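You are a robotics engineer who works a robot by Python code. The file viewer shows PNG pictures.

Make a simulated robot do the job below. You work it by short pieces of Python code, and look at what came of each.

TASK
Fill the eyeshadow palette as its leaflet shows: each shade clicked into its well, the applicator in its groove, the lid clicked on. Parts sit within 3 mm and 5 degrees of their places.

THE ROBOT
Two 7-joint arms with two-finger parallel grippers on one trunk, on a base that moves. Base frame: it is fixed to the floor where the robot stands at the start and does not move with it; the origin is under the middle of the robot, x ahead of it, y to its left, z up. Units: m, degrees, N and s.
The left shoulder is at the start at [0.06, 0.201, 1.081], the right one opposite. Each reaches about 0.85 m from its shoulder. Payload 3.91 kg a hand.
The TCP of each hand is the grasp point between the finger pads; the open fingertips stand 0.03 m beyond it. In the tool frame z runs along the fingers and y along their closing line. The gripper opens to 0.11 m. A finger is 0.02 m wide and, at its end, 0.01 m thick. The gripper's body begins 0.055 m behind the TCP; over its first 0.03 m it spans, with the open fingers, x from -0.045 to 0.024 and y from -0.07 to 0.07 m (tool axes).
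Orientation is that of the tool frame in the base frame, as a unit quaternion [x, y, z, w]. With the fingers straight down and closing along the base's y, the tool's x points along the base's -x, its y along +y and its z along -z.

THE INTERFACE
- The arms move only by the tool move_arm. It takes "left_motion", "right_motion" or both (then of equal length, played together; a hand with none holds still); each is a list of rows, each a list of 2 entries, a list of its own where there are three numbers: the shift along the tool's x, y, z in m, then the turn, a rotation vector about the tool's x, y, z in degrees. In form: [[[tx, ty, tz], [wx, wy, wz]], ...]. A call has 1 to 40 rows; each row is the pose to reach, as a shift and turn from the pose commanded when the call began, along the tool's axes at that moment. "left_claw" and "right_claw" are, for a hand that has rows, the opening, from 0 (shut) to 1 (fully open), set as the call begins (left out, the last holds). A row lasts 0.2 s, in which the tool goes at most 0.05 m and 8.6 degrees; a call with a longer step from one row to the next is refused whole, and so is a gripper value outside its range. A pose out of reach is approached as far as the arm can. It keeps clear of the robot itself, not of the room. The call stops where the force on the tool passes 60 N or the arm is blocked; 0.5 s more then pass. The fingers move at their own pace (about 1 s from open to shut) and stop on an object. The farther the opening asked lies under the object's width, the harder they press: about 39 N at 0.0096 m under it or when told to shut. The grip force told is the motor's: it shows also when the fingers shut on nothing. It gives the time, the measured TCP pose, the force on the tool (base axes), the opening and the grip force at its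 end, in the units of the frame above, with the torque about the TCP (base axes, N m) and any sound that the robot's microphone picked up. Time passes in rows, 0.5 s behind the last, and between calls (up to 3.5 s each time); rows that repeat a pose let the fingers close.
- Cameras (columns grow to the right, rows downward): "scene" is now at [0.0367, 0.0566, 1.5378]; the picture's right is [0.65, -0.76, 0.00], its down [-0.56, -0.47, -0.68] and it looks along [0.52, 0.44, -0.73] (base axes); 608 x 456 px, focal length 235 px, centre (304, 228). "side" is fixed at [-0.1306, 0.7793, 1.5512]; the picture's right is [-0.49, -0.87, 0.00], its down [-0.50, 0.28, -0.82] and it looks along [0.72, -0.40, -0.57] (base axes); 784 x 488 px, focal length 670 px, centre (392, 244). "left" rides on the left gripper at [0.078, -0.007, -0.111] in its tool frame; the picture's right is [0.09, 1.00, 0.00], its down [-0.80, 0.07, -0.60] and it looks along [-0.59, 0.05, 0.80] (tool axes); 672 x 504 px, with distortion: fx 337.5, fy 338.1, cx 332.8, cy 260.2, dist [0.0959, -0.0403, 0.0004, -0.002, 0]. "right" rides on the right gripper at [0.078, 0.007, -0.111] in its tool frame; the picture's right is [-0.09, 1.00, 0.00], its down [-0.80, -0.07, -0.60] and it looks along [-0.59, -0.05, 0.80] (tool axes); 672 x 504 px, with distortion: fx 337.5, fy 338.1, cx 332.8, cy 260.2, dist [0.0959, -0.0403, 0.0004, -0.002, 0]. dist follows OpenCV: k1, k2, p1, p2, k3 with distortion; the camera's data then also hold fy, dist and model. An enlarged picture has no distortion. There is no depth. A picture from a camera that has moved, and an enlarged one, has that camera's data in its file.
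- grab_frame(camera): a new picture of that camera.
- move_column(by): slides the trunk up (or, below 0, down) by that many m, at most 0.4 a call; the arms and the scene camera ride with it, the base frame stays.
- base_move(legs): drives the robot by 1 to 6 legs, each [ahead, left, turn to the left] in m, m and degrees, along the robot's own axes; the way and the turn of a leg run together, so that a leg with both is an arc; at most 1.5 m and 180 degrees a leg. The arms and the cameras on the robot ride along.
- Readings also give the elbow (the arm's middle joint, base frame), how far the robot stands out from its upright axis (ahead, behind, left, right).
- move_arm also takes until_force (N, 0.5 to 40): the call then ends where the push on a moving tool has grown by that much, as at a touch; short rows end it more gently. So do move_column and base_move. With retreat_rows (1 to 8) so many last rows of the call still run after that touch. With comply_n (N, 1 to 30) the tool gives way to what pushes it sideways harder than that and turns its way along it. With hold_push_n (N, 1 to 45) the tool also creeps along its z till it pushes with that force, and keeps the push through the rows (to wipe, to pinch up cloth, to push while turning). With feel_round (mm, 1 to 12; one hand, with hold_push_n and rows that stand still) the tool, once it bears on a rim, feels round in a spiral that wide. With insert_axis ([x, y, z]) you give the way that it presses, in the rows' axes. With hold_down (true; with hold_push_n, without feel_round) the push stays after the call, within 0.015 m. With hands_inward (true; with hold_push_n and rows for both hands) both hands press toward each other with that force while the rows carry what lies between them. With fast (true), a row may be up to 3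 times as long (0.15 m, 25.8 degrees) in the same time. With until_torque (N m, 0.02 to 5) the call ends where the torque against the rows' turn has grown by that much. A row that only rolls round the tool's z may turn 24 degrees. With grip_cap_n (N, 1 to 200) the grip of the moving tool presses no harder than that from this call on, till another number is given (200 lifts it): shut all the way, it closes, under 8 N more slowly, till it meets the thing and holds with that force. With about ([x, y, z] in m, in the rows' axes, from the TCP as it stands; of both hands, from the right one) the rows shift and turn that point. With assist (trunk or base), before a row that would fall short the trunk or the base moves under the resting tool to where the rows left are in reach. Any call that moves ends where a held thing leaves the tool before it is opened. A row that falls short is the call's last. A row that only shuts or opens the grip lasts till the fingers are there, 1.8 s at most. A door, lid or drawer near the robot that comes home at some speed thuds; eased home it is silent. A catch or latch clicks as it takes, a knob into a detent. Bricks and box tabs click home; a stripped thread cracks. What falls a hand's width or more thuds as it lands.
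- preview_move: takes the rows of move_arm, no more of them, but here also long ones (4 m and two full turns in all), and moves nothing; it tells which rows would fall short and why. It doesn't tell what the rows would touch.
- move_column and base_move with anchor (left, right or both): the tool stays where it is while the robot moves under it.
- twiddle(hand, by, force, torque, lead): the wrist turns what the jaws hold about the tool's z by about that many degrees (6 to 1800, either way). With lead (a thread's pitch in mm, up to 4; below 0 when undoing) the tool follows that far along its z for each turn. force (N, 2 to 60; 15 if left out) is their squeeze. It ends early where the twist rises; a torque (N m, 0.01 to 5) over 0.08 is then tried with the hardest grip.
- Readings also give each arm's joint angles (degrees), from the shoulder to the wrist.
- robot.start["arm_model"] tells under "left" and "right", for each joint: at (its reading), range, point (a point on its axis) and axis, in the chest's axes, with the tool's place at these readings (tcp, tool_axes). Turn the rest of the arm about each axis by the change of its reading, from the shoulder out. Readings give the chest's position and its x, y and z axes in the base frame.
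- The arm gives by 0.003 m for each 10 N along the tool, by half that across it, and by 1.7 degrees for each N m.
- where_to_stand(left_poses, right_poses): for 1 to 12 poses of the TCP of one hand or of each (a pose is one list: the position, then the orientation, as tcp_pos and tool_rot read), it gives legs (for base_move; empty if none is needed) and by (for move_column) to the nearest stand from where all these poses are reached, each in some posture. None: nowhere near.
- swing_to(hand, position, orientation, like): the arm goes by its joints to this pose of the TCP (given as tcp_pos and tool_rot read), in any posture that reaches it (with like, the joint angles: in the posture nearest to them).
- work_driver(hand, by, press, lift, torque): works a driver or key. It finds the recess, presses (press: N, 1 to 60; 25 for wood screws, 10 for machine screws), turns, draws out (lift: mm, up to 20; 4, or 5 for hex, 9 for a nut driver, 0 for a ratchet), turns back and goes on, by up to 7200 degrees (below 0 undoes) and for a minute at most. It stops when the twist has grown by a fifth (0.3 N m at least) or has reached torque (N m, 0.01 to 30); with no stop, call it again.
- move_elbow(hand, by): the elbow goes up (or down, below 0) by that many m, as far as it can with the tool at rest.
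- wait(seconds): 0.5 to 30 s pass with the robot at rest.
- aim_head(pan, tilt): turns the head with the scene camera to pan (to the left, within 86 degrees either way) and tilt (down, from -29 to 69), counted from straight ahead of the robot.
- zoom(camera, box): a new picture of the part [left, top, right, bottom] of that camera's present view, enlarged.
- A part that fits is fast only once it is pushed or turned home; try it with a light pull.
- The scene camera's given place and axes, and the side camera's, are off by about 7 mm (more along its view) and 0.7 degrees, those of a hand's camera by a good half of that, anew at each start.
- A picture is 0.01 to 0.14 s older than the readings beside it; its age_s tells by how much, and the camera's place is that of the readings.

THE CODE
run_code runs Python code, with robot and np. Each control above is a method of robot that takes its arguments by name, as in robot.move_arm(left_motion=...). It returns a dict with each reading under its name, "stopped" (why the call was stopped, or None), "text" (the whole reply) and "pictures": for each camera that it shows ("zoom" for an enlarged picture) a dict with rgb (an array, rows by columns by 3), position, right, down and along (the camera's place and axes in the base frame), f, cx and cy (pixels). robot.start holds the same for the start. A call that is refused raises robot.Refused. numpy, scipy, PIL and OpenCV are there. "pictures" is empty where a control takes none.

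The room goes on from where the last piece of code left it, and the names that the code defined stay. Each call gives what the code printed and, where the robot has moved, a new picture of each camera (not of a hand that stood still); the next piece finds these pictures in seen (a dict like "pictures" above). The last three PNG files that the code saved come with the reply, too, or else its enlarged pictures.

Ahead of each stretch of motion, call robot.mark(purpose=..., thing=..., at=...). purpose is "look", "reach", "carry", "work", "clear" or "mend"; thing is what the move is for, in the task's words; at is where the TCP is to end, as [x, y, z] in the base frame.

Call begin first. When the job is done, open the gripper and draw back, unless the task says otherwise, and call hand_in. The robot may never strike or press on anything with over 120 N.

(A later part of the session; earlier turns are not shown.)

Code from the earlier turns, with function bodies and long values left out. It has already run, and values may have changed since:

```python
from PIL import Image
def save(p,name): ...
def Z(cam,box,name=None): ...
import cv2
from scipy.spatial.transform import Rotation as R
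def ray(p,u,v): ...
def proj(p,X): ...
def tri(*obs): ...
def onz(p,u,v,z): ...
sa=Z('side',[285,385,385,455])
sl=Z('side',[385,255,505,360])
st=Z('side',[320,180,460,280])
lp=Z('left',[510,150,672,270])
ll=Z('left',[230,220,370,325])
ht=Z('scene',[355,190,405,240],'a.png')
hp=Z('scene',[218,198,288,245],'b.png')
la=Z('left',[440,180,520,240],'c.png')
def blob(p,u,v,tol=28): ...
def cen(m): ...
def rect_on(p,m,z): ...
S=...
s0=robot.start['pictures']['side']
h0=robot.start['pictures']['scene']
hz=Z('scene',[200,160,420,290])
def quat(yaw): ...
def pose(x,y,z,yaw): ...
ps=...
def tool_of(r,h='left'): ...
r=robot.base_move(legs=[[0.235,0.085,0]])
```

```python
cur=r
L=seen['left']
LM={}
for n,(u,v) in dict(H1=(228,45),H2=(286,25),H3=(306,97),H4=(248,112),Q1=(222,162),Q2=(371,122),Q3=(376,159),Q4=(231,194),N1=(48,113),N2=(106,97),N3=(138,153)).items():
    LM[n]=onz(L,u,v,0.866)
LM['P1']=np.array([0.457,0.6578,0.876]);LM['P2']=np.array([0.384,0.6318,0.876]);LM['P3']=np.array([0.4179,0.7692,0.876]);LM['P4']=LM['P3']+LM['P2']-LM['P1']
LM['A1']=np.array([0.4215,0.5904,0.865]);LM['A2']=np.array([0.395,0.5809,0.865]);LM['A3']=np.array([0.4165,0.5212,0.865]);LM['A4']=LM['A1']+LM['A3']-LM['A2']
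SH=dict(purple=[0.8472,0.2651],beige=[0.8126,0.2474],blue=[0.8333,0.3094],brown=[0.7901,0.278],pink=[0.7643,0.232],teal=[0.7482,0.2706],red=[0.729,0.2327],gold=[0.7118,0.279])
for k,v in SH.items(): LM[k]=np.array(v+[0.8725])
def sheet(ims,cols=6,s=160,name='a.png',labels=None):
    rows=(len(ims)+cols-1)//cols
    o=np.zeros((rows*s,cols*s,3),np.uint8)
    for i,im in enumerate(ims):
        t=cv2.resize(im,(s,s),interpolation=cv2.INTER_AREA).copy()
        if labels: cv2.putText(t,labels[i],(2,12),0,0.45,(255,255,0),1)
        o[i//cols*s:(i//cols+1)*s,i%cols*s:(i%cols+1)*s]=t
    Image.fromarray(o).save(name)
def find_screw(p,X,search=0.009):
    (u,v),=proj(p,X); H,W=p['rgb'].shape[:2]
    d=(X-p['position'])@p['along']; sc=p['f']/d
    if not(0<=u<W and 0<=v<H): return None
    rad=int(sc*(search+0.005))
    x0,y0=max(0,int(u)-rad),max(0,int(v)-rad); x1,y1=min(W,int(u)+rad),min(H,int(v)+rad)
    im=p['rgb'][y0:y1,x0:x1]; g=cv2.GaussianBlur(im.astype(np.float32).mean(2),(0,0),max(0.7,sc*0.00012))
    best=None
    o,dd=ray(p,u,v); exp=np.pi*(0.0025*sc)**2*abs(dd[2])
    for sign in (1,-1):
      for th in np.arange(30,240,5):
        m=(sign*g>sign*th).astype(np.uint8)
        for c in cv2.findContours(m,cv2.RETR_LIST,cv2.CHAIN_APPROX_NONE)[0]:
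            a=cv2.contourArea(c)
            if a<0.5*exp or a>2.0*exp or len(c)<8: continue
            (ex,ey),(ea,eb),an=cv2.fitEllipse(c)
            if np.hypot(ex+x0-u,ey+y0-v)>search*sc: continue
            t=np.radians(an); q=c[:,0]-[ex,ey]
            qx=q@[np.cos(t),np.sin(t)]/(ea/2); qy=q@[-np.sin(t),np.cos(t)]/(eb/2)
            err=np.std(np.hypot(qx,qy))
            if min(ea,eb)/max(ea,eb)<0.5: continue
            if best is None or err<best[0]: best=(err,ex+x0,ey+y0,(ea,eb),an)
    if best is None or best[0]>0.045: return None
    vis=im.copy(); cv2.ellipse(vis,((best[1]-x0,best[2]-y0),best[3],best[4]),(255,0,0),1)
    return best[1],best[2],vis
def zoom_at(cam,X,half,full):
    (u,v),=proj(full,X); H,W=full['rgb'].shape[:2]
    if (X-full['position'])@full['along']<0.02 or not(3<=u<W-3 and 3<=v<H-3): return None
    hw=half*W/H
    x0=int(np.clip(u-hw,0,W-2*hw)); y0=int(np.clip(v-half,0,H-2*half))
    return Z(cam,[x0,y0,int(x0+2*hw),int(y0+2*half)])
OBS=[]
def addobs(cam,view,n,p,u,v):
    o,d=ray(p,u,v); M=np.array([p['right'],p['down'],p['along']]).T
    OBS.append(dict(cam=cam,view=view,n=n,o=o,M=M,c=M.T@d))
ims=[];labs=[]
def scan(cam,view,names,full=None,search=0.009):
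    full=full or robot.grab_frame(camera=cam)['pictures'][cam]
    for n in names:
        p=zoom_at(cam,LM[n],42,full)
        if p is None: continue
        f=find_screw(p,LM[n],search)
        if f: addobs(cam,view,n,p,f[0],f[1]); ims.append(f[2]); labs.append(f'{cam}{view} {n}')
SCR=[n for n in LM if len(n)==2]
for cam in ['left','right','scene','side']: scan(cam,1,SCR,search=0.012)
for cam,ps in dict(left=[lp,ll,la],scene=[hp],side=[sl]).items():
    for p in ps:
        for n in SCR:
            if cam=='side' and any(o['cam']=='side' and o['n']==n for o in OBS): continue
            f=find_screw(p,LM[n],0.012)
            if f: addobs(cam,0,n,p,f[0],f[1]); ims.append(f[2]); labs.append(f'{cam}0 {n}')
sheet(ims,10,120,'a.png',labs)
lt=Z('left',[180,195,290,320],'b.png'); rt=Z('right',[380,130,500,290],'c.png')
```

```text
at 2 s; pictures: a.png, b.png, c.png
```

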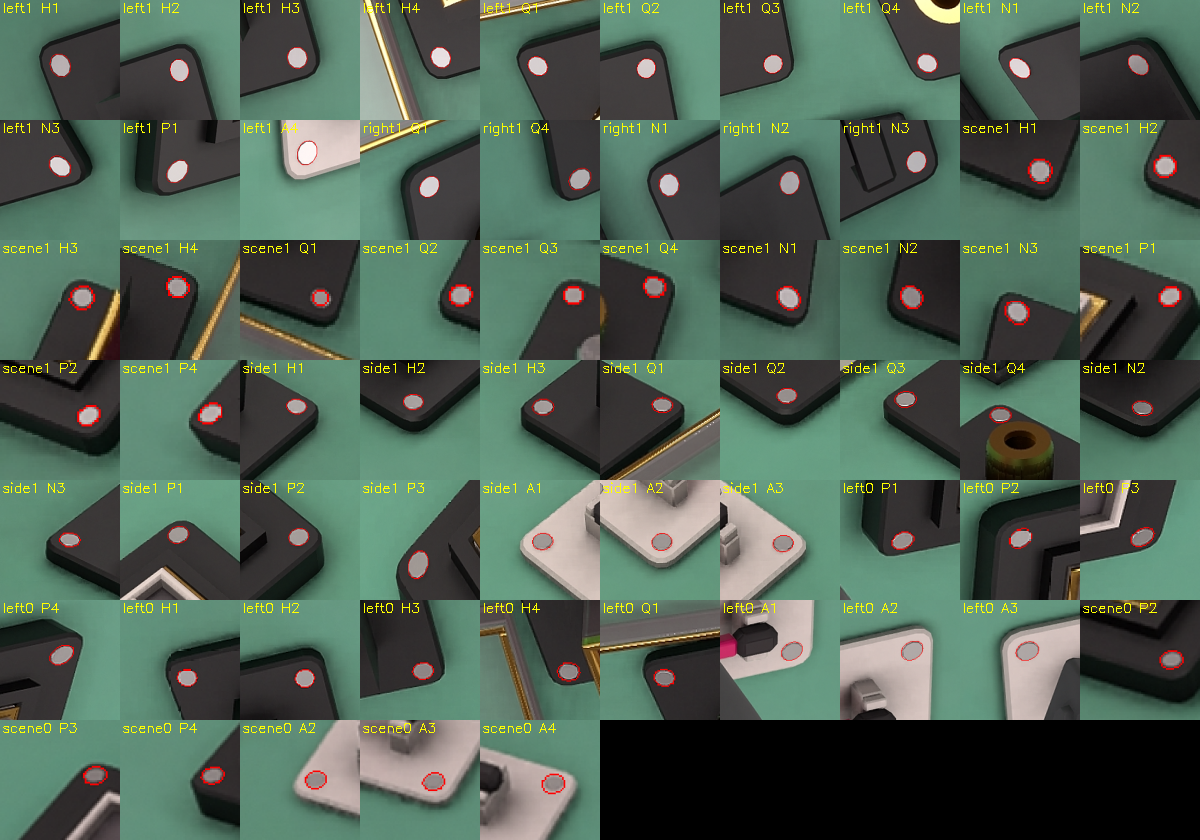

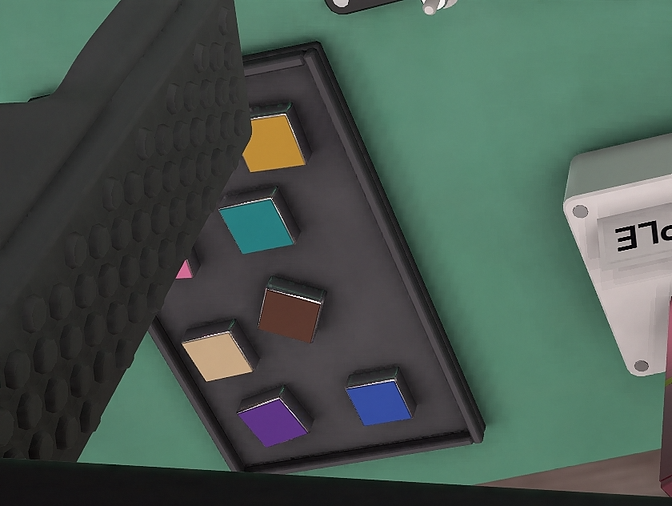

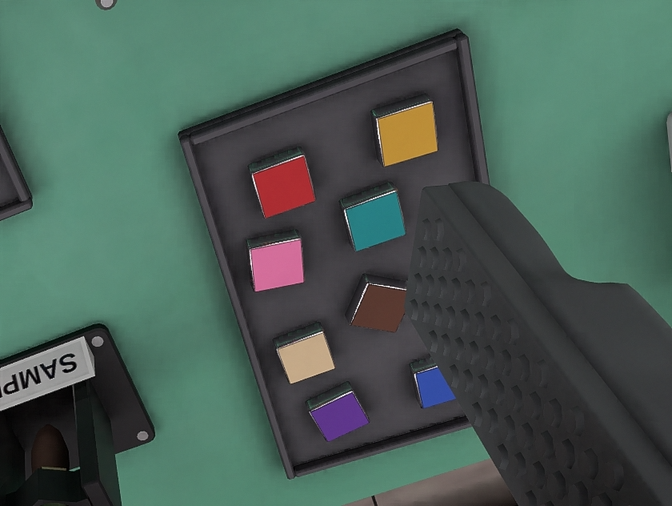

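```python
from scipy.optimize import least_squares
def tolk(k): return 18 if k=='brown' else 30
for k,(a,b) in S.items():
    addobs('side',1,k,st,*cen(blob(st,*a,tol=tolk(k))));addobs('scene',0,k,ht,*cen(blob(ht,*b,tol=tolk(k))))
for k,a in dict(teal=(258,225),brown=(290,316),beige=(217,355),purple=(272,422),blue=(379,403)).items(): addobs('left',1,k,lt,*cen(blob(lt,*a,tol=tolk(k))))
for k,a in dict(gold=(407,133),red=(283,186),teal=(375,220),pink=(277,264),beige=(305,358),purple=(338,415)).items(): addobs('right',1,k,rt,*cen(blob(rt,*a,tol=tolk(k))))
full=robot.grab_frame(camera='scene')['pictures']['scene']
for k in SH:
    p=zoom_at('scene',LM[k],30,full); u,v=proj(p,LM[k])[0]
    addobs('scene',1,k,p,*cen(blob(p,u,v,tol=tolk(k))))
CAL={}
def BA(verbose=True,viewsig=(0.0004,0.0012)):
    global CAL,DV
    names=sorted({o['n'] for o in OBS}); cams=['left','right','scene','side']
    views=sorted({(o['cam'],o['view']) for o in OBS if o['cam']!='side'},key=str)
    ni=np.array([names.index(o['n']) for o in OBS]); ci=np.array([cams.index(o['cam']) for o in OBS])
    vi=np.array([views.index((o['cam'],o['view'])) if o['cam']!='side' else len(views) for o in OBS])
    O=np.array([o['o'] for o in OBS]);M=np.array([o['M'] for o in OBS]);C=np.array([o['c'] for o in OBS])
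    sig=np.array([dict(left=0.0004,right=0.0004,scene=0.0006,side=0.0003)[o['cam']]*o.get('w',1) for o in OBS])
    X0=np.array([LM[n] for n in names]);nl=len(names)
    cs=np.array([[0.003,0.003,0.004,0.006,0.006,0.006]]*2+[[0.005,0.005,0.009,0.01,0.01,0.01]]*2)
    def un(x): return X0+x[:3*nl].reshape(-1,3),x[3*nl:3*nl+24].reshape(4,6),x[3*nl+24:].reshape(-1,6)
    def rr(x):
        X,c,v=un(x); d=c[ci]+np.vstack([v,np.zeros(6)])[vi]
        q=np.einsum('nij,ni->nj',M,X[ni]-O)-d[:,:3]
        q=R.from_rotvec(-d[:,3:]).apply(q)
        return (q[:,:2]/q[:,2:]-C[:,:2]/C[:,2:])
    def f(x):
        X,c,v=un(x)
        ex=[]
        for g in [[n for n in names if n in SH],[n for n in names if len(n)==2 and n[0] in 'HQN'],[n for n in names if len(n)==2 and n[0]=='P'],[n for n in names if len(n)==2 and n[0]=='A']]:
            z=np.array([X[names.index(n),2] for n in g]); ex.append((z-z.mean())/0.0002)
        return np.concatenate([(rr(x)/sig[:,None]).ravel(),(c/cs).ravel(),(v/np.array([viewsig[0]]*3+[viewsig[1]]*3)).ravel(),((X-X0)/0.05).ravel()]+ex)
    s=least_squares(f,np.zeros(3*nl+24+6*len(views)),x_scale=0.001,loss='soft_l1',f_scale=2)
    X,c,v=un(s.x)
    for n,x in zip(names,X): LM[n]=x
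    CAL=dict(zip(cams,c)); DV=dict(zip(views,v))
    e=np.linalg.norm(rr(s.x),axis=1)/sig
    cov=np.linalg.inv(s.jac.T@s.jac); sd=np.sqrt(np.diag(cov))
    if verbose:
        print('rms',np.sqrt((e**2).mean()),'bad',[(o['cam'],o['view'],o['n'],round(x,1)) for o,x in zip(OBS,e) if x>3])
        for i,k in enumerate(cams): print(k,CAL[k][:3]*1000,np.degrees(CAL[k][3:]),sd[3*nl+6*i:3*nl+6*i+3]*1000)
        for i,n in enumerate(names): print(n,LM[n],(sd[3*i:3*i+3]*1000).round(1))
def fix(p,cam,view=None):
    d=CAL[cam]+(DV.get((cam,view),0) if view is not None else 0)
    M=np.array([p['right'],p['down'],p['along']]).T
    q=dict(p); q['position']=np.array(p['position'])+M@d[:3]
    M2=M@R.from_rotvec(d[3:]).as_matrix(); q['right'],q['down'],q['along']=M2.T
    return q
BA()
```

```text
rms 0.17599976488556462 bad []
left [-0.5894  0.936   1.0021] [ 0.1708 -0.0984  0.2039] [2.0359 1.9459 2.5135]
right [-0.4611 -0.3958  1.5059] [ 0.1914 -0.036  -0.0453] [2.2168 2.0738 2.5624]
scene [-6.7295 -3.9395 -1.7332] [-0.2569 -0.0181 -0.5837] [2.4493 2.5184 2.6551]
side [3.6101 0.7475 5.9903] [-0.0504 -0.1709 -0.2152] [2.762  2.4499 3.146 ]
A1 [0.4168 0.5889 0.868 ] [2.4 2.2 2.6]
A2 [0.3906 0.5796 0.8681] [2.4 2.2 2.6]
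A3 [0.4115 0.5205 0.8681] [2.3 2.1 2.6]
A4 [0.4377 0.5298 0.868 ] [2.3 2.1 2.6]
H1 [0.4856 0.3194 0.8703] [2.3 2.1 2.5]
H2 [0.4646 0.3785 0.8703] [2.3 2.1 2.5]
H3 [0.5238 0.3996 0.8703] [2.3 2.1 2.5]
H4 [0.5448 0.3404 0.8703] [2.4 2.1 2.5]
N1 [0.5724 0.1124 0.8703] [2.4 2.3 2.5]
N2 [0.548  0.1809 0.8703] [2.4 2.2 2.5]
N3 [0.6025 0.2003 0.8703] [2.4 2.2 2.5]
P1 [0.4565 0.6554 0.8764] [2.4 2.3 2.6]
P2 [0.3834 0.6294 0.8764] [2.4 2.2 2.6]
P3 [0.4171 0.7662 0.8764] [2.5 2.4 2.6]
P4 [0.3439 0.7401 0.8764] [2.4 2.4 2.6]
Q1 [0.6093 0.2973 0.8703] [2.4 2.2 2.5]
Q2 [0.5465 0.4738 0.8703] [2.4 2.1 2.5]
Q3 [0.5878 0.4885 0.8703] [2.4 2.2 2.5]
Q4 [0.6506 0.312  0.8703] [2.5 2.2 2.5]
beige [0.8046 0.2531 0.8778] [2.7 2.4 2.5]
blue [0.8238 0.3147 0.8778] [2.8 2.4 2.6]
brown [0.7819 0.2833 0.8778] [2.7 2.3 2.5]
gold [0.7042 0.2839 0.8778] [2.5 2.2 2.5]
pink [0.7571 0.2376 0.8777] [2.6 2.3 2.5]
purple [0.8384 0.2708 0.8777] [2.8 2.4 2.6]
red [0.722  0.2381 0.8777] [2.6 2.3 2.5]
teal [0.7404 0.2758 0.8778] [2.6 2.3 2.5]
at 2 s; pictures: 103_zoom.png, 104_zoom.png, 105_zoom.png
```

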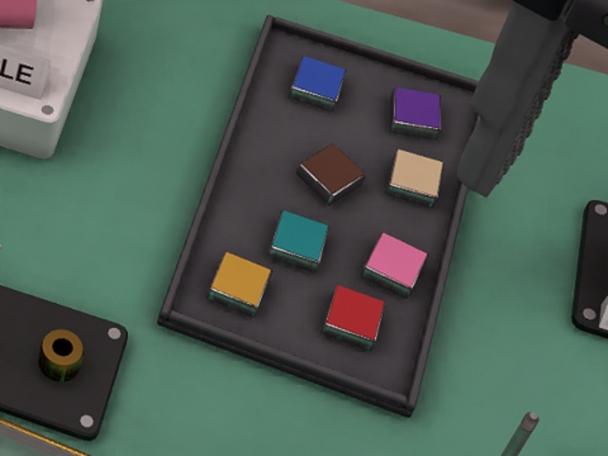

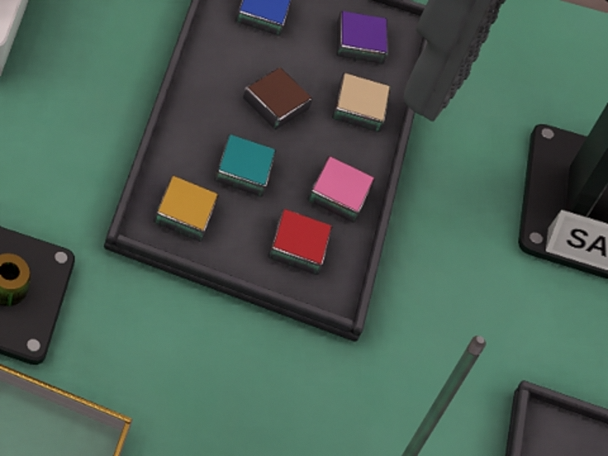

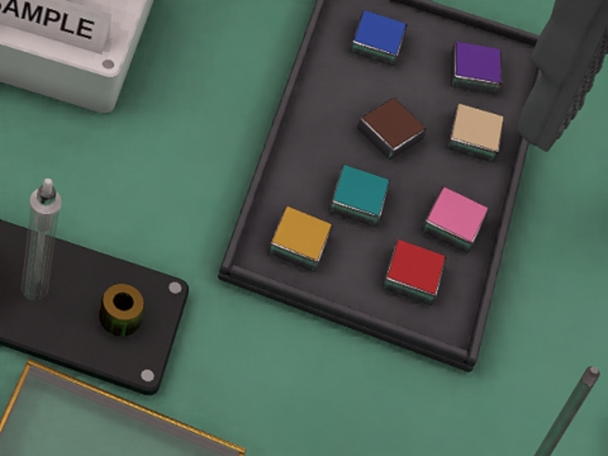

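```python
fl=Z('left',[145,165,257,249],'a.png'); fr=Z('left',[420,185,532,269],'b.png')
pT,RT=tool_of(cur)
for p,s in ((fl,-1),(fr,1)):
    q=fix(p,'left')
    print(proj(q,[pT+RT.apply([x,s*0.055,0.03]) for x in (-0.01,-0.005,0,0.005,0.01)]))
fs=Z('side',[290,110,450,200],'c.png')
for s in (-1,1): print(proj(fix(fs,'side'),[pT+RT.apply([x,s*y,0.03]) for x in (-0.01,0.01) for y in (0.055,0.065)]))
```

```text
[[410.5748 377.6689]
 [402.9794 322.2876]
 [395.0992 264.8306]
 [386.9182 205.1793]
 [378.4186 143.2053]]
[[134.1121 356.8377]
 [150.9861 305.1517]
 [168.4711 251.5942]
 [186.6009 196.0618]
 [205.4117 138.4432]]
[[622.6672 254.0359]
 [655.554  245.5418]
 [662.1491 285.7207]
 [695.4119 276.9347]]
[[239.9118 352.895 ]
 [203.0861 362.4064]
 [274.635  388.0778]
 [237.3142 397.9356]]
at 2 s; pictures: a.png, b.png, c.png
```

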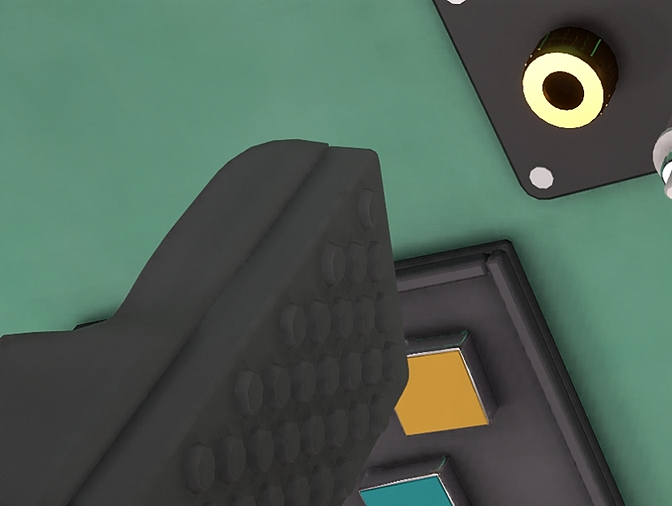

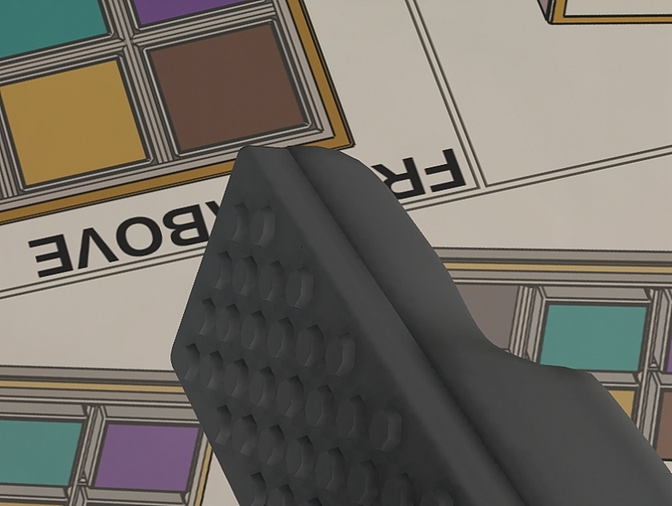

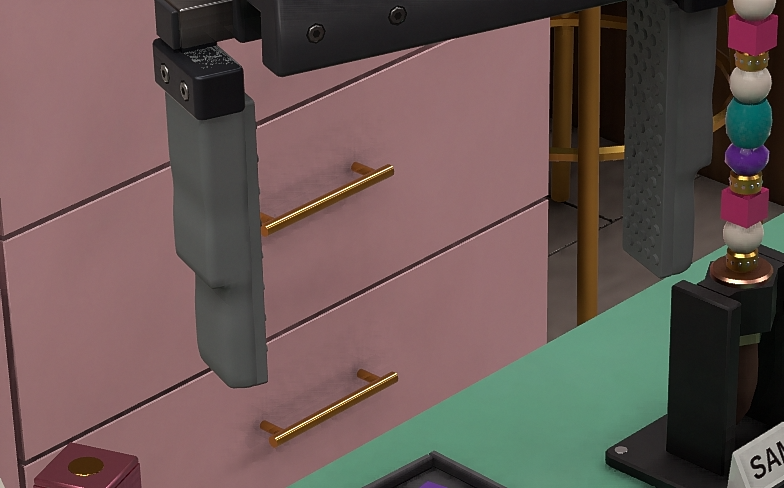

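```python
def Rz(yaw): return R.from_quat(quat(yaw))
def yaw_of(Rt):
    x=-Rt.apply([1,0,0]); return np.degrees(np.arctan2(x[1],x[0]))
def rows_from(p0,R0,poses):
    return [[list(map(float,R0.inv().apply(np.array(p)-p0))),list(map(float,np.degrees((R0.inv()*Q).as_rotvec())))] for p,Q in poses]
def smooth(s): return s*s*(3-2*s)
def path(p0,R0,pts,Rend,vmax=0.042,wmax=7.5,n=None,rot=(0,1),blend=0.03):
    """polyline with rounded corners, eased; the turn is spread over the part rot of the way"""
    P=[np.array(p0,float)]+[np.array(p,float) for p in pts]; D=[P[0]]
    for i in range(1,len(P)-1):
        a,b,c=P[i-1],P[i],P[i+1]; la,lc=np.linalg.norm(b-a),np.linalg.norm(c-b)
        ba=min(blend,la*0.5);bc=min(blend,lc*0.5)
        s,e=b+(a-b)/la*ba,b+(c-b)/lc*bc
        D+=[(1-t)**2*s+2*t*(1-t)*b+t*t*e for t in np.linspace(0,1,12)]
    D=np.array(D+[P[-1]]); cum=np.r_[0,np.cumsum(np.linalg.norm(np.diff(D,axis=0),axis=1)+1e-9)]
    w=(R0.inv()*Rend).as_rotvec()
    def make(n):
        v=np.array([min(1,(i+1)/3,(n-i)/3.5) for i in range(n)]); s=np.cumsum(v)/v.sum()
        return [(np.array([np.interp(t*cum[-1],cum,D[:,k]) for k in range(3)]),R0*R.from_rotvec(w*np.clip((t-rot[0])/(rot[1]-rot[0]),0,1))) for t in s]
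    if n: return make(n)
    for n in range(2,41):
        o=make(n); q=[(P[0],R0)]+o
        if all(np.linalg.norm(a[0]-b[0])<=vmax and np.degrees((a[1].inv()*b[1]).magnitude())<=wmax for a,b in zip(q,q[1:])): return o
    raise Exception('too long')
def brief(r):
    p,Q=tool_of(r); z=Q.apply([0,0,1])
    print('t',r['time'],'stopped',r['stopped'],'tcp',p,'yaw %.2f'%yaw_of(Q),'lean',np.degrees(z[:2]).round(2),'F',r['left_contact_force'],'M',r['left_moment'],'w',r['left_grip_width'],'g',r['left_grasp_force'])
    ex=[l for l in r['text'].split('\n') if not l.startswith(('time','left_','right_','trunk','robot x','stands','chest','head pan'))]
    if ex: print('   ',ex)
def go(pts,yaw,claw=None,Rend=None,pk={},hold=0,**kw):
    global cur
    p0,R0=tool_of(cur)
    ps=path(p0,R0,pts,Rend if Rend is not None else Rz(yaw),**pk); ps+=[ps[-1]]*hold
    if claw is not None: kw['left_claw']=claw
    cur=robot.move_arm(left_motion=rows_from(p0,R0,ps),**kw); brief(cur); return cur
FING=[(fl,377,150,1,-1,0.1101,pT,RT),(fl,409,378,-1,-1,0.1101,pT,RT),(fr,243,147,1,1,0.1101,pT,RT),(fr,171,362,-1,1,0.1101,pT,RT)]
for k in SH:
    p=fix(st,'side'); m=blob(st,*S[k][0],tol=tolk(k)); print(k,rect_on(p,m,LM[k][2]))
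p0,R0=tool_of(cur); p1,R1=tool_of(cur,'right')
b=LM['brown']
lpth=path(p0,R0,[[b[0],b[1],1.0],[b[0],b[1],0.94]],Rz(-16.5),blend=0.05)
rpth=path(p1,R1,[[0.56,-0.12,1.17]],R1,n=len(lpth))
lr,rr_=rows_from(p0,R0,lpth),rows_from(p1,R1,rpth)
print(len(lr),robot.preview_move(left_motion=lr,right_motion=rr_)['text'])
robot.mark(purpose='reach',thing='brown shade',at=[float(b[0]),float(b[1]),0.905])
cur=robot.move_arm(left_motion=lr,right_motion=rr_,left_claw=0.3); brief(cur); print(cur['text'])
```

```text
purple (array([0.8382, 0.2709]), (19.9, 20.2), 28.2)
beige (array([0.8047, 0.2531]), (19.5, 19.7), 20.2)
blue (array([0.8238, 0.3146]), (19.5, 19.5), 17.1)
brown (array([0.7818, 0.2833]), (20.2, 20.0), -15.8)
pink (array([0.7572, 0.2375]), (19.4, 19.4), 8.1)
teal (array([0.7405, 0.2758]), (19.6, 19.7), 17.7)
red (array([0.7222, 0.2381]), (19.3, 19.7), 17.0)
gold (array([0.7044, 0.2839]), (19.5, 19.6), 14.2)
12 every row is in reach
t 5.7 stopped None tcp [0.7811 0.283  0.9394] yaw -16.32 lean [0.05 0.34] F [-0.2, 0.3, 0.4] M [-0.01, 0.0, -0.02] w 0.033 g 0.0
    ["left joints allow a turn about the tool's z of: [190.0, -220.0]", "right joints allow a turn about the tool's z of: [150.0, -200.0]"]
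time: 5.7
left_tcp_pos: [0.7811, 0.283, 0.9394]
left_tool_rot: [0.142, 0.99, 0.003, 0.0]
left_contact_force: [-0.2, 0.3, 0.4]
left_moment: [-0.01, 0.0, -0.02]
left_grip_width: 0.033
left_grasp_force: 0.0
left_joint angles: [-2.1, 43.6, 1.6, 82.9, -25.6, 57.5, 1.8]
left_elbow: [0.532, 0.3606, 1.3138]
right_tcp_pos: [0.5587, -0.1208, 1.1702]
right_tool_rot: [0.001, 1.0, 0.0, -0.001]
right_contact_force: [0.3, 0.0, 0.1]
right_moment: [0.02, -0.02, 0.0]
right_grip_width: 0.1102
right_grasp_force: 0.1
right_joint angles: [-36.1, -4.9, -14.5, 105.5, -19.9, 87.3, 24.1]
right_elbow: [0.2712, -0.2483, 1.3912]
left joints allow a turn about the tool's z of: [190.0, -220.0]
right joints allow a turn about the tool's z of: [150.0, -200.0]
trunk travel left (down, up): [-0.525, 0.065]
robot x, y, heading: [0.2355, 0.0878, -0.4]
stands out: [0.596, 0.287, 0.344, 0.406]
chest position: [0.2379, 0.086, 1.081]
chest axes: [[1.0, -0.0015, -0.0016], [0.0015, 1.0, 0.0001], [0.0016, -0.0001, 1.0]]
head pan, tilt: [40.3, 46.8]
at 6 s; pictures: scene, right, left, side
```

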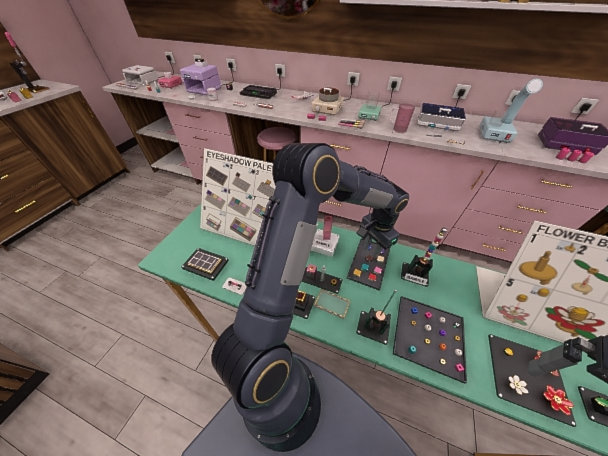

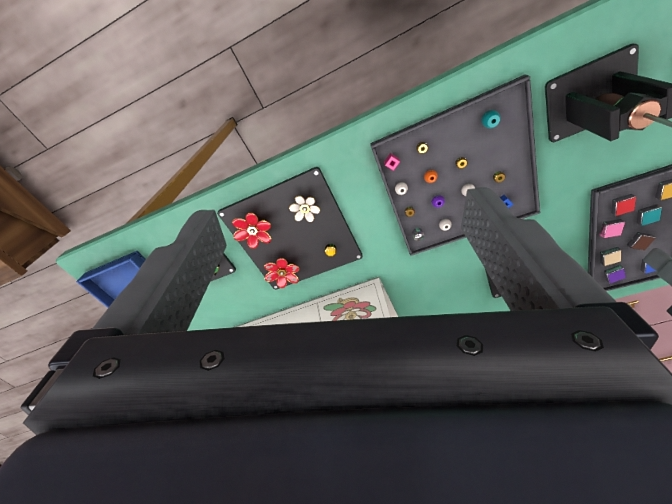

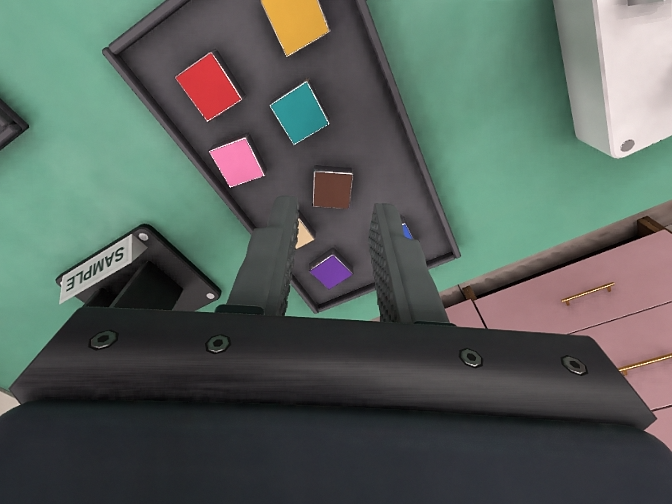

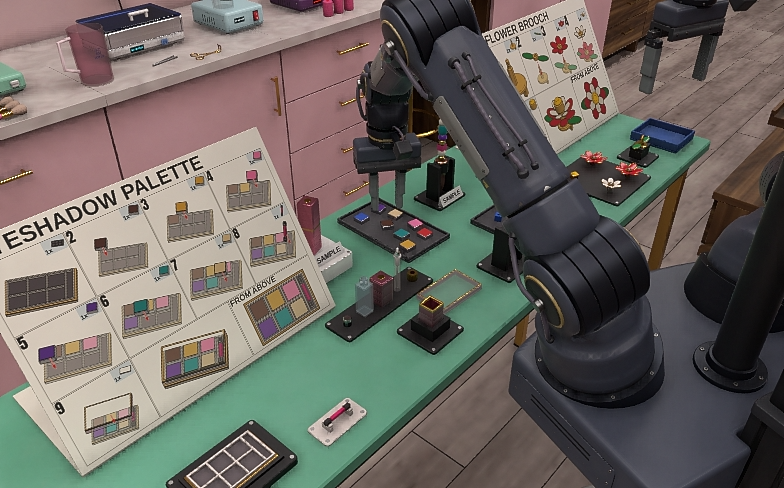

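```python
fullL=robot.grab_frame(camera='left')['pictures']['left']
def quad(p,m):
    """sub-pixel corners of a four-sided blob"""
    c=max(cv2.findContours(m,cv2.RETR_EXTERNAL,cv2.CHAIN_APPROX_NONE)[0],key=len)
    h=cv2.convexHull(c)
    for e in np.linspace(0.01,0.1,20):
        a=cv2.approxPolyDP(h,e*cv2.arcLength(h,True),True)
        if len(a)<=4: break
    a=a[:,0].astype(float); c=c[:,0].astype(float); Ls=[]
    for i in range(4):
        s,e=a[i],a[(i+1)%4]; d=e-s; l=np.linalg.norm(d); d/=l
        t=(c-s)@d/l; dist=np.abs((c-s)@[-d[1],d[0]])
        q=c[(t>0.15)&(t<0.85)&(dist<0.08*l+1)]
        vx,vy,x,y=cv2.fitLine(q.astype(np.float32),cv2.DIST_HUBER,0,0.01,0.01).ravel()
        Ls.append(np.cross([x,y,1],[x+vx,y+vy,1]))
    C=[np.cross(Ls[i-1],Ls[i]) for i in range(4)]; C=np.array([x/x[2] for x in C])
    mid=np.cross(np.cross(C[0],C[2]),np.cross(C[1],C[3]))
    return C[:,:2],mid[:2]/mid[2]
def sq(p,C,z):
    P=np.array([onz(p,u,v,z) for u,v in C]); E=np.roll(P,-1,0)-P
    a=np.degrees(np.angle(np.sum(np.exp(4j*np.arctan2(E[:,1],E[:,0]))))/4)
    return P.mean(0),(np.linalg.norm(E,axis=1)*1000).round(2),round(a,2)
QS={}
def see_shades(view,names,full=None,add=True):
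    full=full or robot.grab_frame(camera='left')['pictures']['left']
    for k in names:
        p=zoom_at('left',LM[k],48,full)
        if p is None: continue
        u,v=proj(fix(p,'left'),LM[k])[0]
        C,mid=quad(p,blob(p,u,v,tol=tolk(k)+6)); QS[k]=(p,C,view)
        if add: addobs('left',view,k,p,*mid)
        print(k,sq(fix(p,'left'),C,LM[k][2]))
see_shades(2,['brown','teal','red','pink','purple'],fullL)
f2=Z('left',[275,160,403,256],'a.png')
fs2=Z('side',[335,170,465,251],'b.png')
```

```text
brown (array([0.7822, 0.2824, 0.8778]), array([19.71, 19.72, 19.47, 19.41]), np.float64(-15.73))
teal (array([0.7414, 0.275 , 0.8778]), array([19.63, 19.65, 19.58, 19.68]), np.float64(17.9))
red (array([0.7233, 0.2378, 0.8777]), array([19.58, 19.55, 19.61, 19.56]), np.float64(17.01))
pink (array([0.7579, 0.2372, 0.8777]), array([19.47, 19.54, 19.51, 19.49]), np.float64(7.97))
purple (array([0.8381, 0.27  , 0.8777]), array([19.6 , 19.64, 19.51, 19.54]), np.float64(27.99))
at 6 s; pictures: a.png, b.png
```

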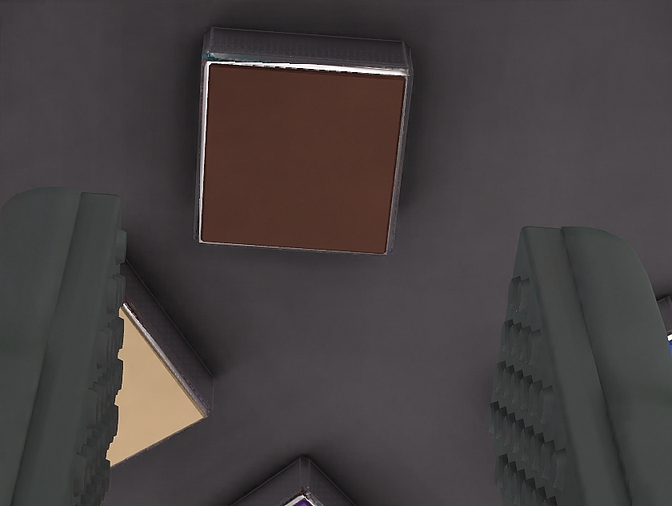

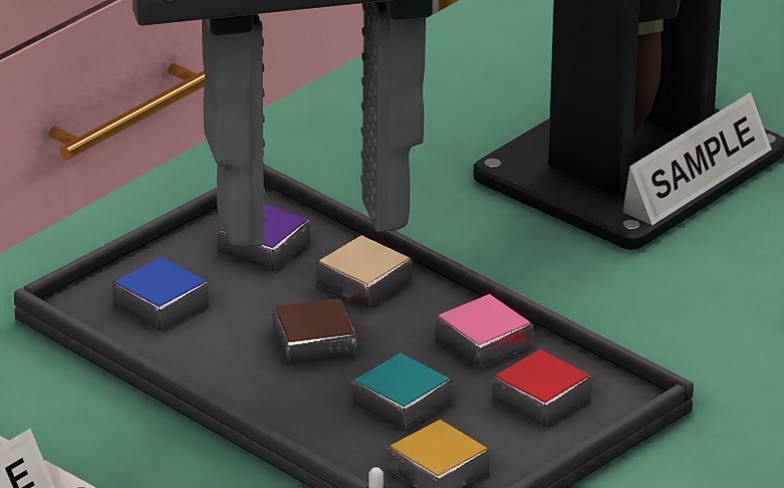

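```python
pT,RT=tool_of(cur)
FING+=[(f2,120,195,1,-1,0.033,pT,RT),(f2,524,226,1,1,0.033,pT,RT)]
FP=np.array([0.0095,0.001])
def BA(verbose=True,viewsig=(0.0003,0.001),show=None):
    global CAL,DV,FP
    names=sorted({o['n'] for o in OBS}); cams=['left','right','scene','side']
    views=sorted({(o['cam'],o['view']) for o in OBS if o['cam']!='side'},key=str)
    ni=np.array([names.index(o['n']) for o in OBS]); ci=np.array([cams.index(o['cam']) for o in OBS])
    vi=np.array([views.index((o['cam'],o['view'])) if o['cam']!='side' else len(views) for o in OBS])
    O=np.array([o['o'] for o in OBS]);M=np.array([o['M'] for o in OBS]);C=np.array([o['c'] for o in OBS])
    sig=np.array([dict(left=0.0003,right=0.0003,scene=0.0004,side=0.0002)[o['cam']]*o.get('w',1) for o in OBS])
    X0=np.array([LM[n] for n in names]);nl=len(names)
    cs=np.array([[0.003,0.003,0.004,0.006,0.006,0.006]]*2+[[0.005,0.005,0.009,0.01,0.01,0.01]]*2)
    FO=[]
    for p,u,v,sx,sy,w,pt,Rt in FING:
        o,d=ray(p,u,v);Mm=np.array([p['right'],p['down'],p['along']]).T;FO.append((o,Mm,Mm.T@d,sx,sy,w,pt,Rt.as_matrix()))
    def un(x): return X0+x[:3*nl].reshape(-1,3),x[3*nl:3*nl+24].reshape(4,6),x[3*nl+24:-2].reshape(-1,6),np.array([0.0095,0.001])+x[-2:]
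    def rr(x):
        X,c,v,_=un(x); d=c[ci]+np.vstack([v,np.zeros(6)])[vi]
        q=np.einsum('nij,ni->nj',M,X[ni]-O)-d[:,:3]
        q=R.from_rotvec(-d[:,3:]).apply(q)
        return (q[:,:2]/q[:,2:]-C[:,:2]/C[:,2:])
    def fr_(x):
        X,c,v,fp=un(x);Rc=R.from_rotvec(-c[0,3:]).as_matrix();e=[]
        for o,Mm,cc,sx,sy,w,pt,Rt in FO:
            q=Rc@(Mm.T@(pt+Rt@np.array([sx*fp[0],sy*(w/2+fp[1]),0.03])-o)-c[0,:3]); e+=list(q[:2]/q[2]-cc[:2]/cc[2])
        return np.array(e)
    G=[[names.index(n) for n in g] for g in [[n for n in names if n in SH],[n for n in names if len(n)==2 and n[0] in 'HQN'],[n for n in names if len(n)==2 and n[0]=='P'],[n for n in names if len(n)==2 and n[0]=='A']]]
    def f(x):
        X,c,v,fp=un(x)
        ex=[(X[g,2]-X[g,2].mean())/0.0001 for g in G]
        return np.concatenate([(rr(x)/sig[:,None]).ravel(),fr_(x)/0.002,x[-2:]/0.001,(c/cs).ravel(),(v/np.array([viewsig[0]]*3+[viewsig[1]]*3)).ravel(),((X-X0)/0.05).ravel()]+ex)
    s=least_squares(f,np.zeros(3*nl+26+6*len(views)),x_scale=0.001,loss='soft_l1',f_scale=2)
    X,c,v,FP=un(s.x)
    for n,x in zip(names,X): LM[n]=x
    CAL=dict(zip(cams,c)); DV=dict(zip(views,v))
    e=np.linalg.norm(rr(s.x),axis=1)/sig
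    cov=np.linalg.inv(s.jac.T@s.jac); sd=np.sqrt(np.diag(cov))
    if verbose:
        print('rms',np.sqrt((e**2).mean()),'bad',[(o['cam'],o['view'],o['n'],round(x,1)) for o,x in zip(OBS,e) if x>3],'FP',FP,'fing res mm',(fr_(s.x)*160).round(2))
        for i,k in enumerate(cams): print(k,CAL[k][:3]*1000,np.degrees(CAL[k][3:]),sd[3*nl+6*i:3*nl+6*i+3]*1000)
        for i,n in enumerate(names):
            if show is None or n in show: print(n,LM[n],(sd[3*i:3*i+3]*1000).round(1))
        print({k:(d[:3]*1000).round(2).tolist()+np.degrees(d[3:]).round(2).tolist() for k,d in DV.items() if k[0]=='left'})
BA()
def overlay(p,segs,name,scale=1,col=(255,0,0),pts=()):
    im=cv2.resize(p['rgb'],None,fx=scale,fy=scale,interpolation=cv2.INTER_CUBIC).copy()
    for sg in segs:
        q=(proj(p,np.array(sg))+0.5)*scale-0.5
        cv2.polylines(im,[np.round(q*16).astype(np.int32)],False,col,1,cv2.LINE_AA,4)
    for X in pts:
        q=(proj(p,X)[0]+0.5)*scale-0.5; cv2.circle(im,tuple(np.round(q*16).astype(int)),32,(0,255,255),-1,cv2.LINE_AA,4)
    Image.fromarray(im).save(name)
def box(c,yaw,a,b,z0,z1):
    Q=R.from_euler('z',yaw,degrees=True); s=[(1,1),(1,-1),(-1,-1),(-1,1),(1,1)]
    t=[np.array([c[0],c[1],z1])+Q.apply([i*a/2,j*b/2,0]) for i,j in s]; bo=[np.array([c[0],c[1],z0])+Q.apply([i*a/2,j*b/2,0]) for i,j in s]
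    return [t,bo]+[[x,y] for x,y in zip(t[:4],bo[:4])]
YAW=dict(brown=-15.8,teal=17.8,red=17,pink=8,purple=28,beige=20.2,gold=14.2,blue=17.1)
segs=[]
for k in ['brown','teal','beige','red']: segs+=box(LM[k],YAW[k],0.021,0.021,LM[k][2]-0.009,LM[k][2])
pT,RT=tool_of(cur)
for s in (-1,1): segs+=[[pT+RT.apply([x,s*(0.0165+y),0.03]) for x,y in [(-0.01,0),(0.01,0),(0.01,0.01),(-0.01,0.01),(-0.01,0)]]]
overlay(fix(fs2,'side'),segs,'a.png',2);overlay(fix(f2,'left',2),segs,'b.png',2)
```

```text
rms 0.31774310464458433 bad [] FP [0.0096 0.0012] fing res mm [-0.21  0.28 -0.25  0.1  -0.38  0.24 -0.27 -0.15  0.53 -0.22  0.97 -0.24]
left [-1.5668  0.5696  1.6471] [ 0.2441 -0.1567  0.2379] [0.2626 0.3138 1.2929]
right [-2.2078 -0.093   2.7243] [ 0.2896 -0.1572 -0.0439] [1.4262 1.0241 1.3829]
scene [-6.1081 -3.0722 -3.0692] [-0.3334  0.0326 -0.5241] [1.0566 1.4254 1.2938]
side [3.3788 1.5953 4.7353] [-0.0833 -0.1006 -0.1971] [1.3721 1.2445 1.5324]
A1 [0.417  0.5884 0.8651] [0.8 0.5 1.3]
A2 [0.3906 0.5791 0.8651] [0.8 0.5 1.3]
A3 [0.4116 0.5197 0.8651] [0.8 0.5 1.3]
A4 [0.4379 0.5291 0.8651] [0.8 0.5 1.3]
H1 [0.4857 0.3178 0.8673] [0.7 0.3 1.3]
H2 [0.4647 0.3772 0.8673] [0.7 0.4 1.3]
H3 [0.5241 0.3982 0.8672] [0.7 0.3 1.3]
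H4 [0.5452 0.3388 0.8673] [0.7 0.3 1.3]
N1 [0.5727 0.1098 0.8673] [0.7 0.4 1.3]
N2 [0.5482 0.1786 0.8673] [0.7 0.4 1.3]
N3 [0.603  0.198  0.8672] [0.7 0.4 1.3]
P1 [0.4569 0.6551 0.8734] [0.8 0.6 1.3]
P2 [0.3835 0.6291 0.8734] [0.8 0.6 1.3]
P3 [0.4175 0.7663 0.8734] [0.9 0.7 1.3]
P4 [0.344  0.7404 0.8734] [0.9 0.8 1.3]
Q1 [0.6099 0.2954 0.8672] [0.7 0.3 1.3]
Q2 [0.5471 0.4727 0.8672] [0.8 0.4 1.3]
Q3 [0.5885 0.4874 0.8673] [0.8 0.4 1.3]
Q4 [0.6513 0.3101 0.8672] [0.7 0.3 1.3]
beige [0.8061 0.2508 0.8745] [0.8 0.4 1.3]
blue [0.8254 0.3126 0.8745] [0.8 0.4 1.3]
brown [0.783  0.2811 0.8745] [0.8 0.4 1.3]
gold [0.7053 0.2819 0.8745] [0.7 0.4 1.3]
pink [0.7584 0.2353 0.8745] [0.8 0.4 1.2]
purple [0.8399 0.2685 0.8745] [0.8 0.4 1.3]
red [0.7232 0.2358 0.8745] [0.7 0.4 1.2]
teal [0.7416 0.2737 0.8745] [0.8 0.4 1.2]
{('left', 0): [-0.03, -0.34, -0.16, 0.1, -0.0, 0.0], ('left', 1): [-0.02, 0.13, 0.59, -0.07, 0.0, 0.03], ('left', 2): [0.06, 0.18, -0.33, -0.01, 0.01, -0.01]}
at 6 s; pictures: a.png, b.png
```

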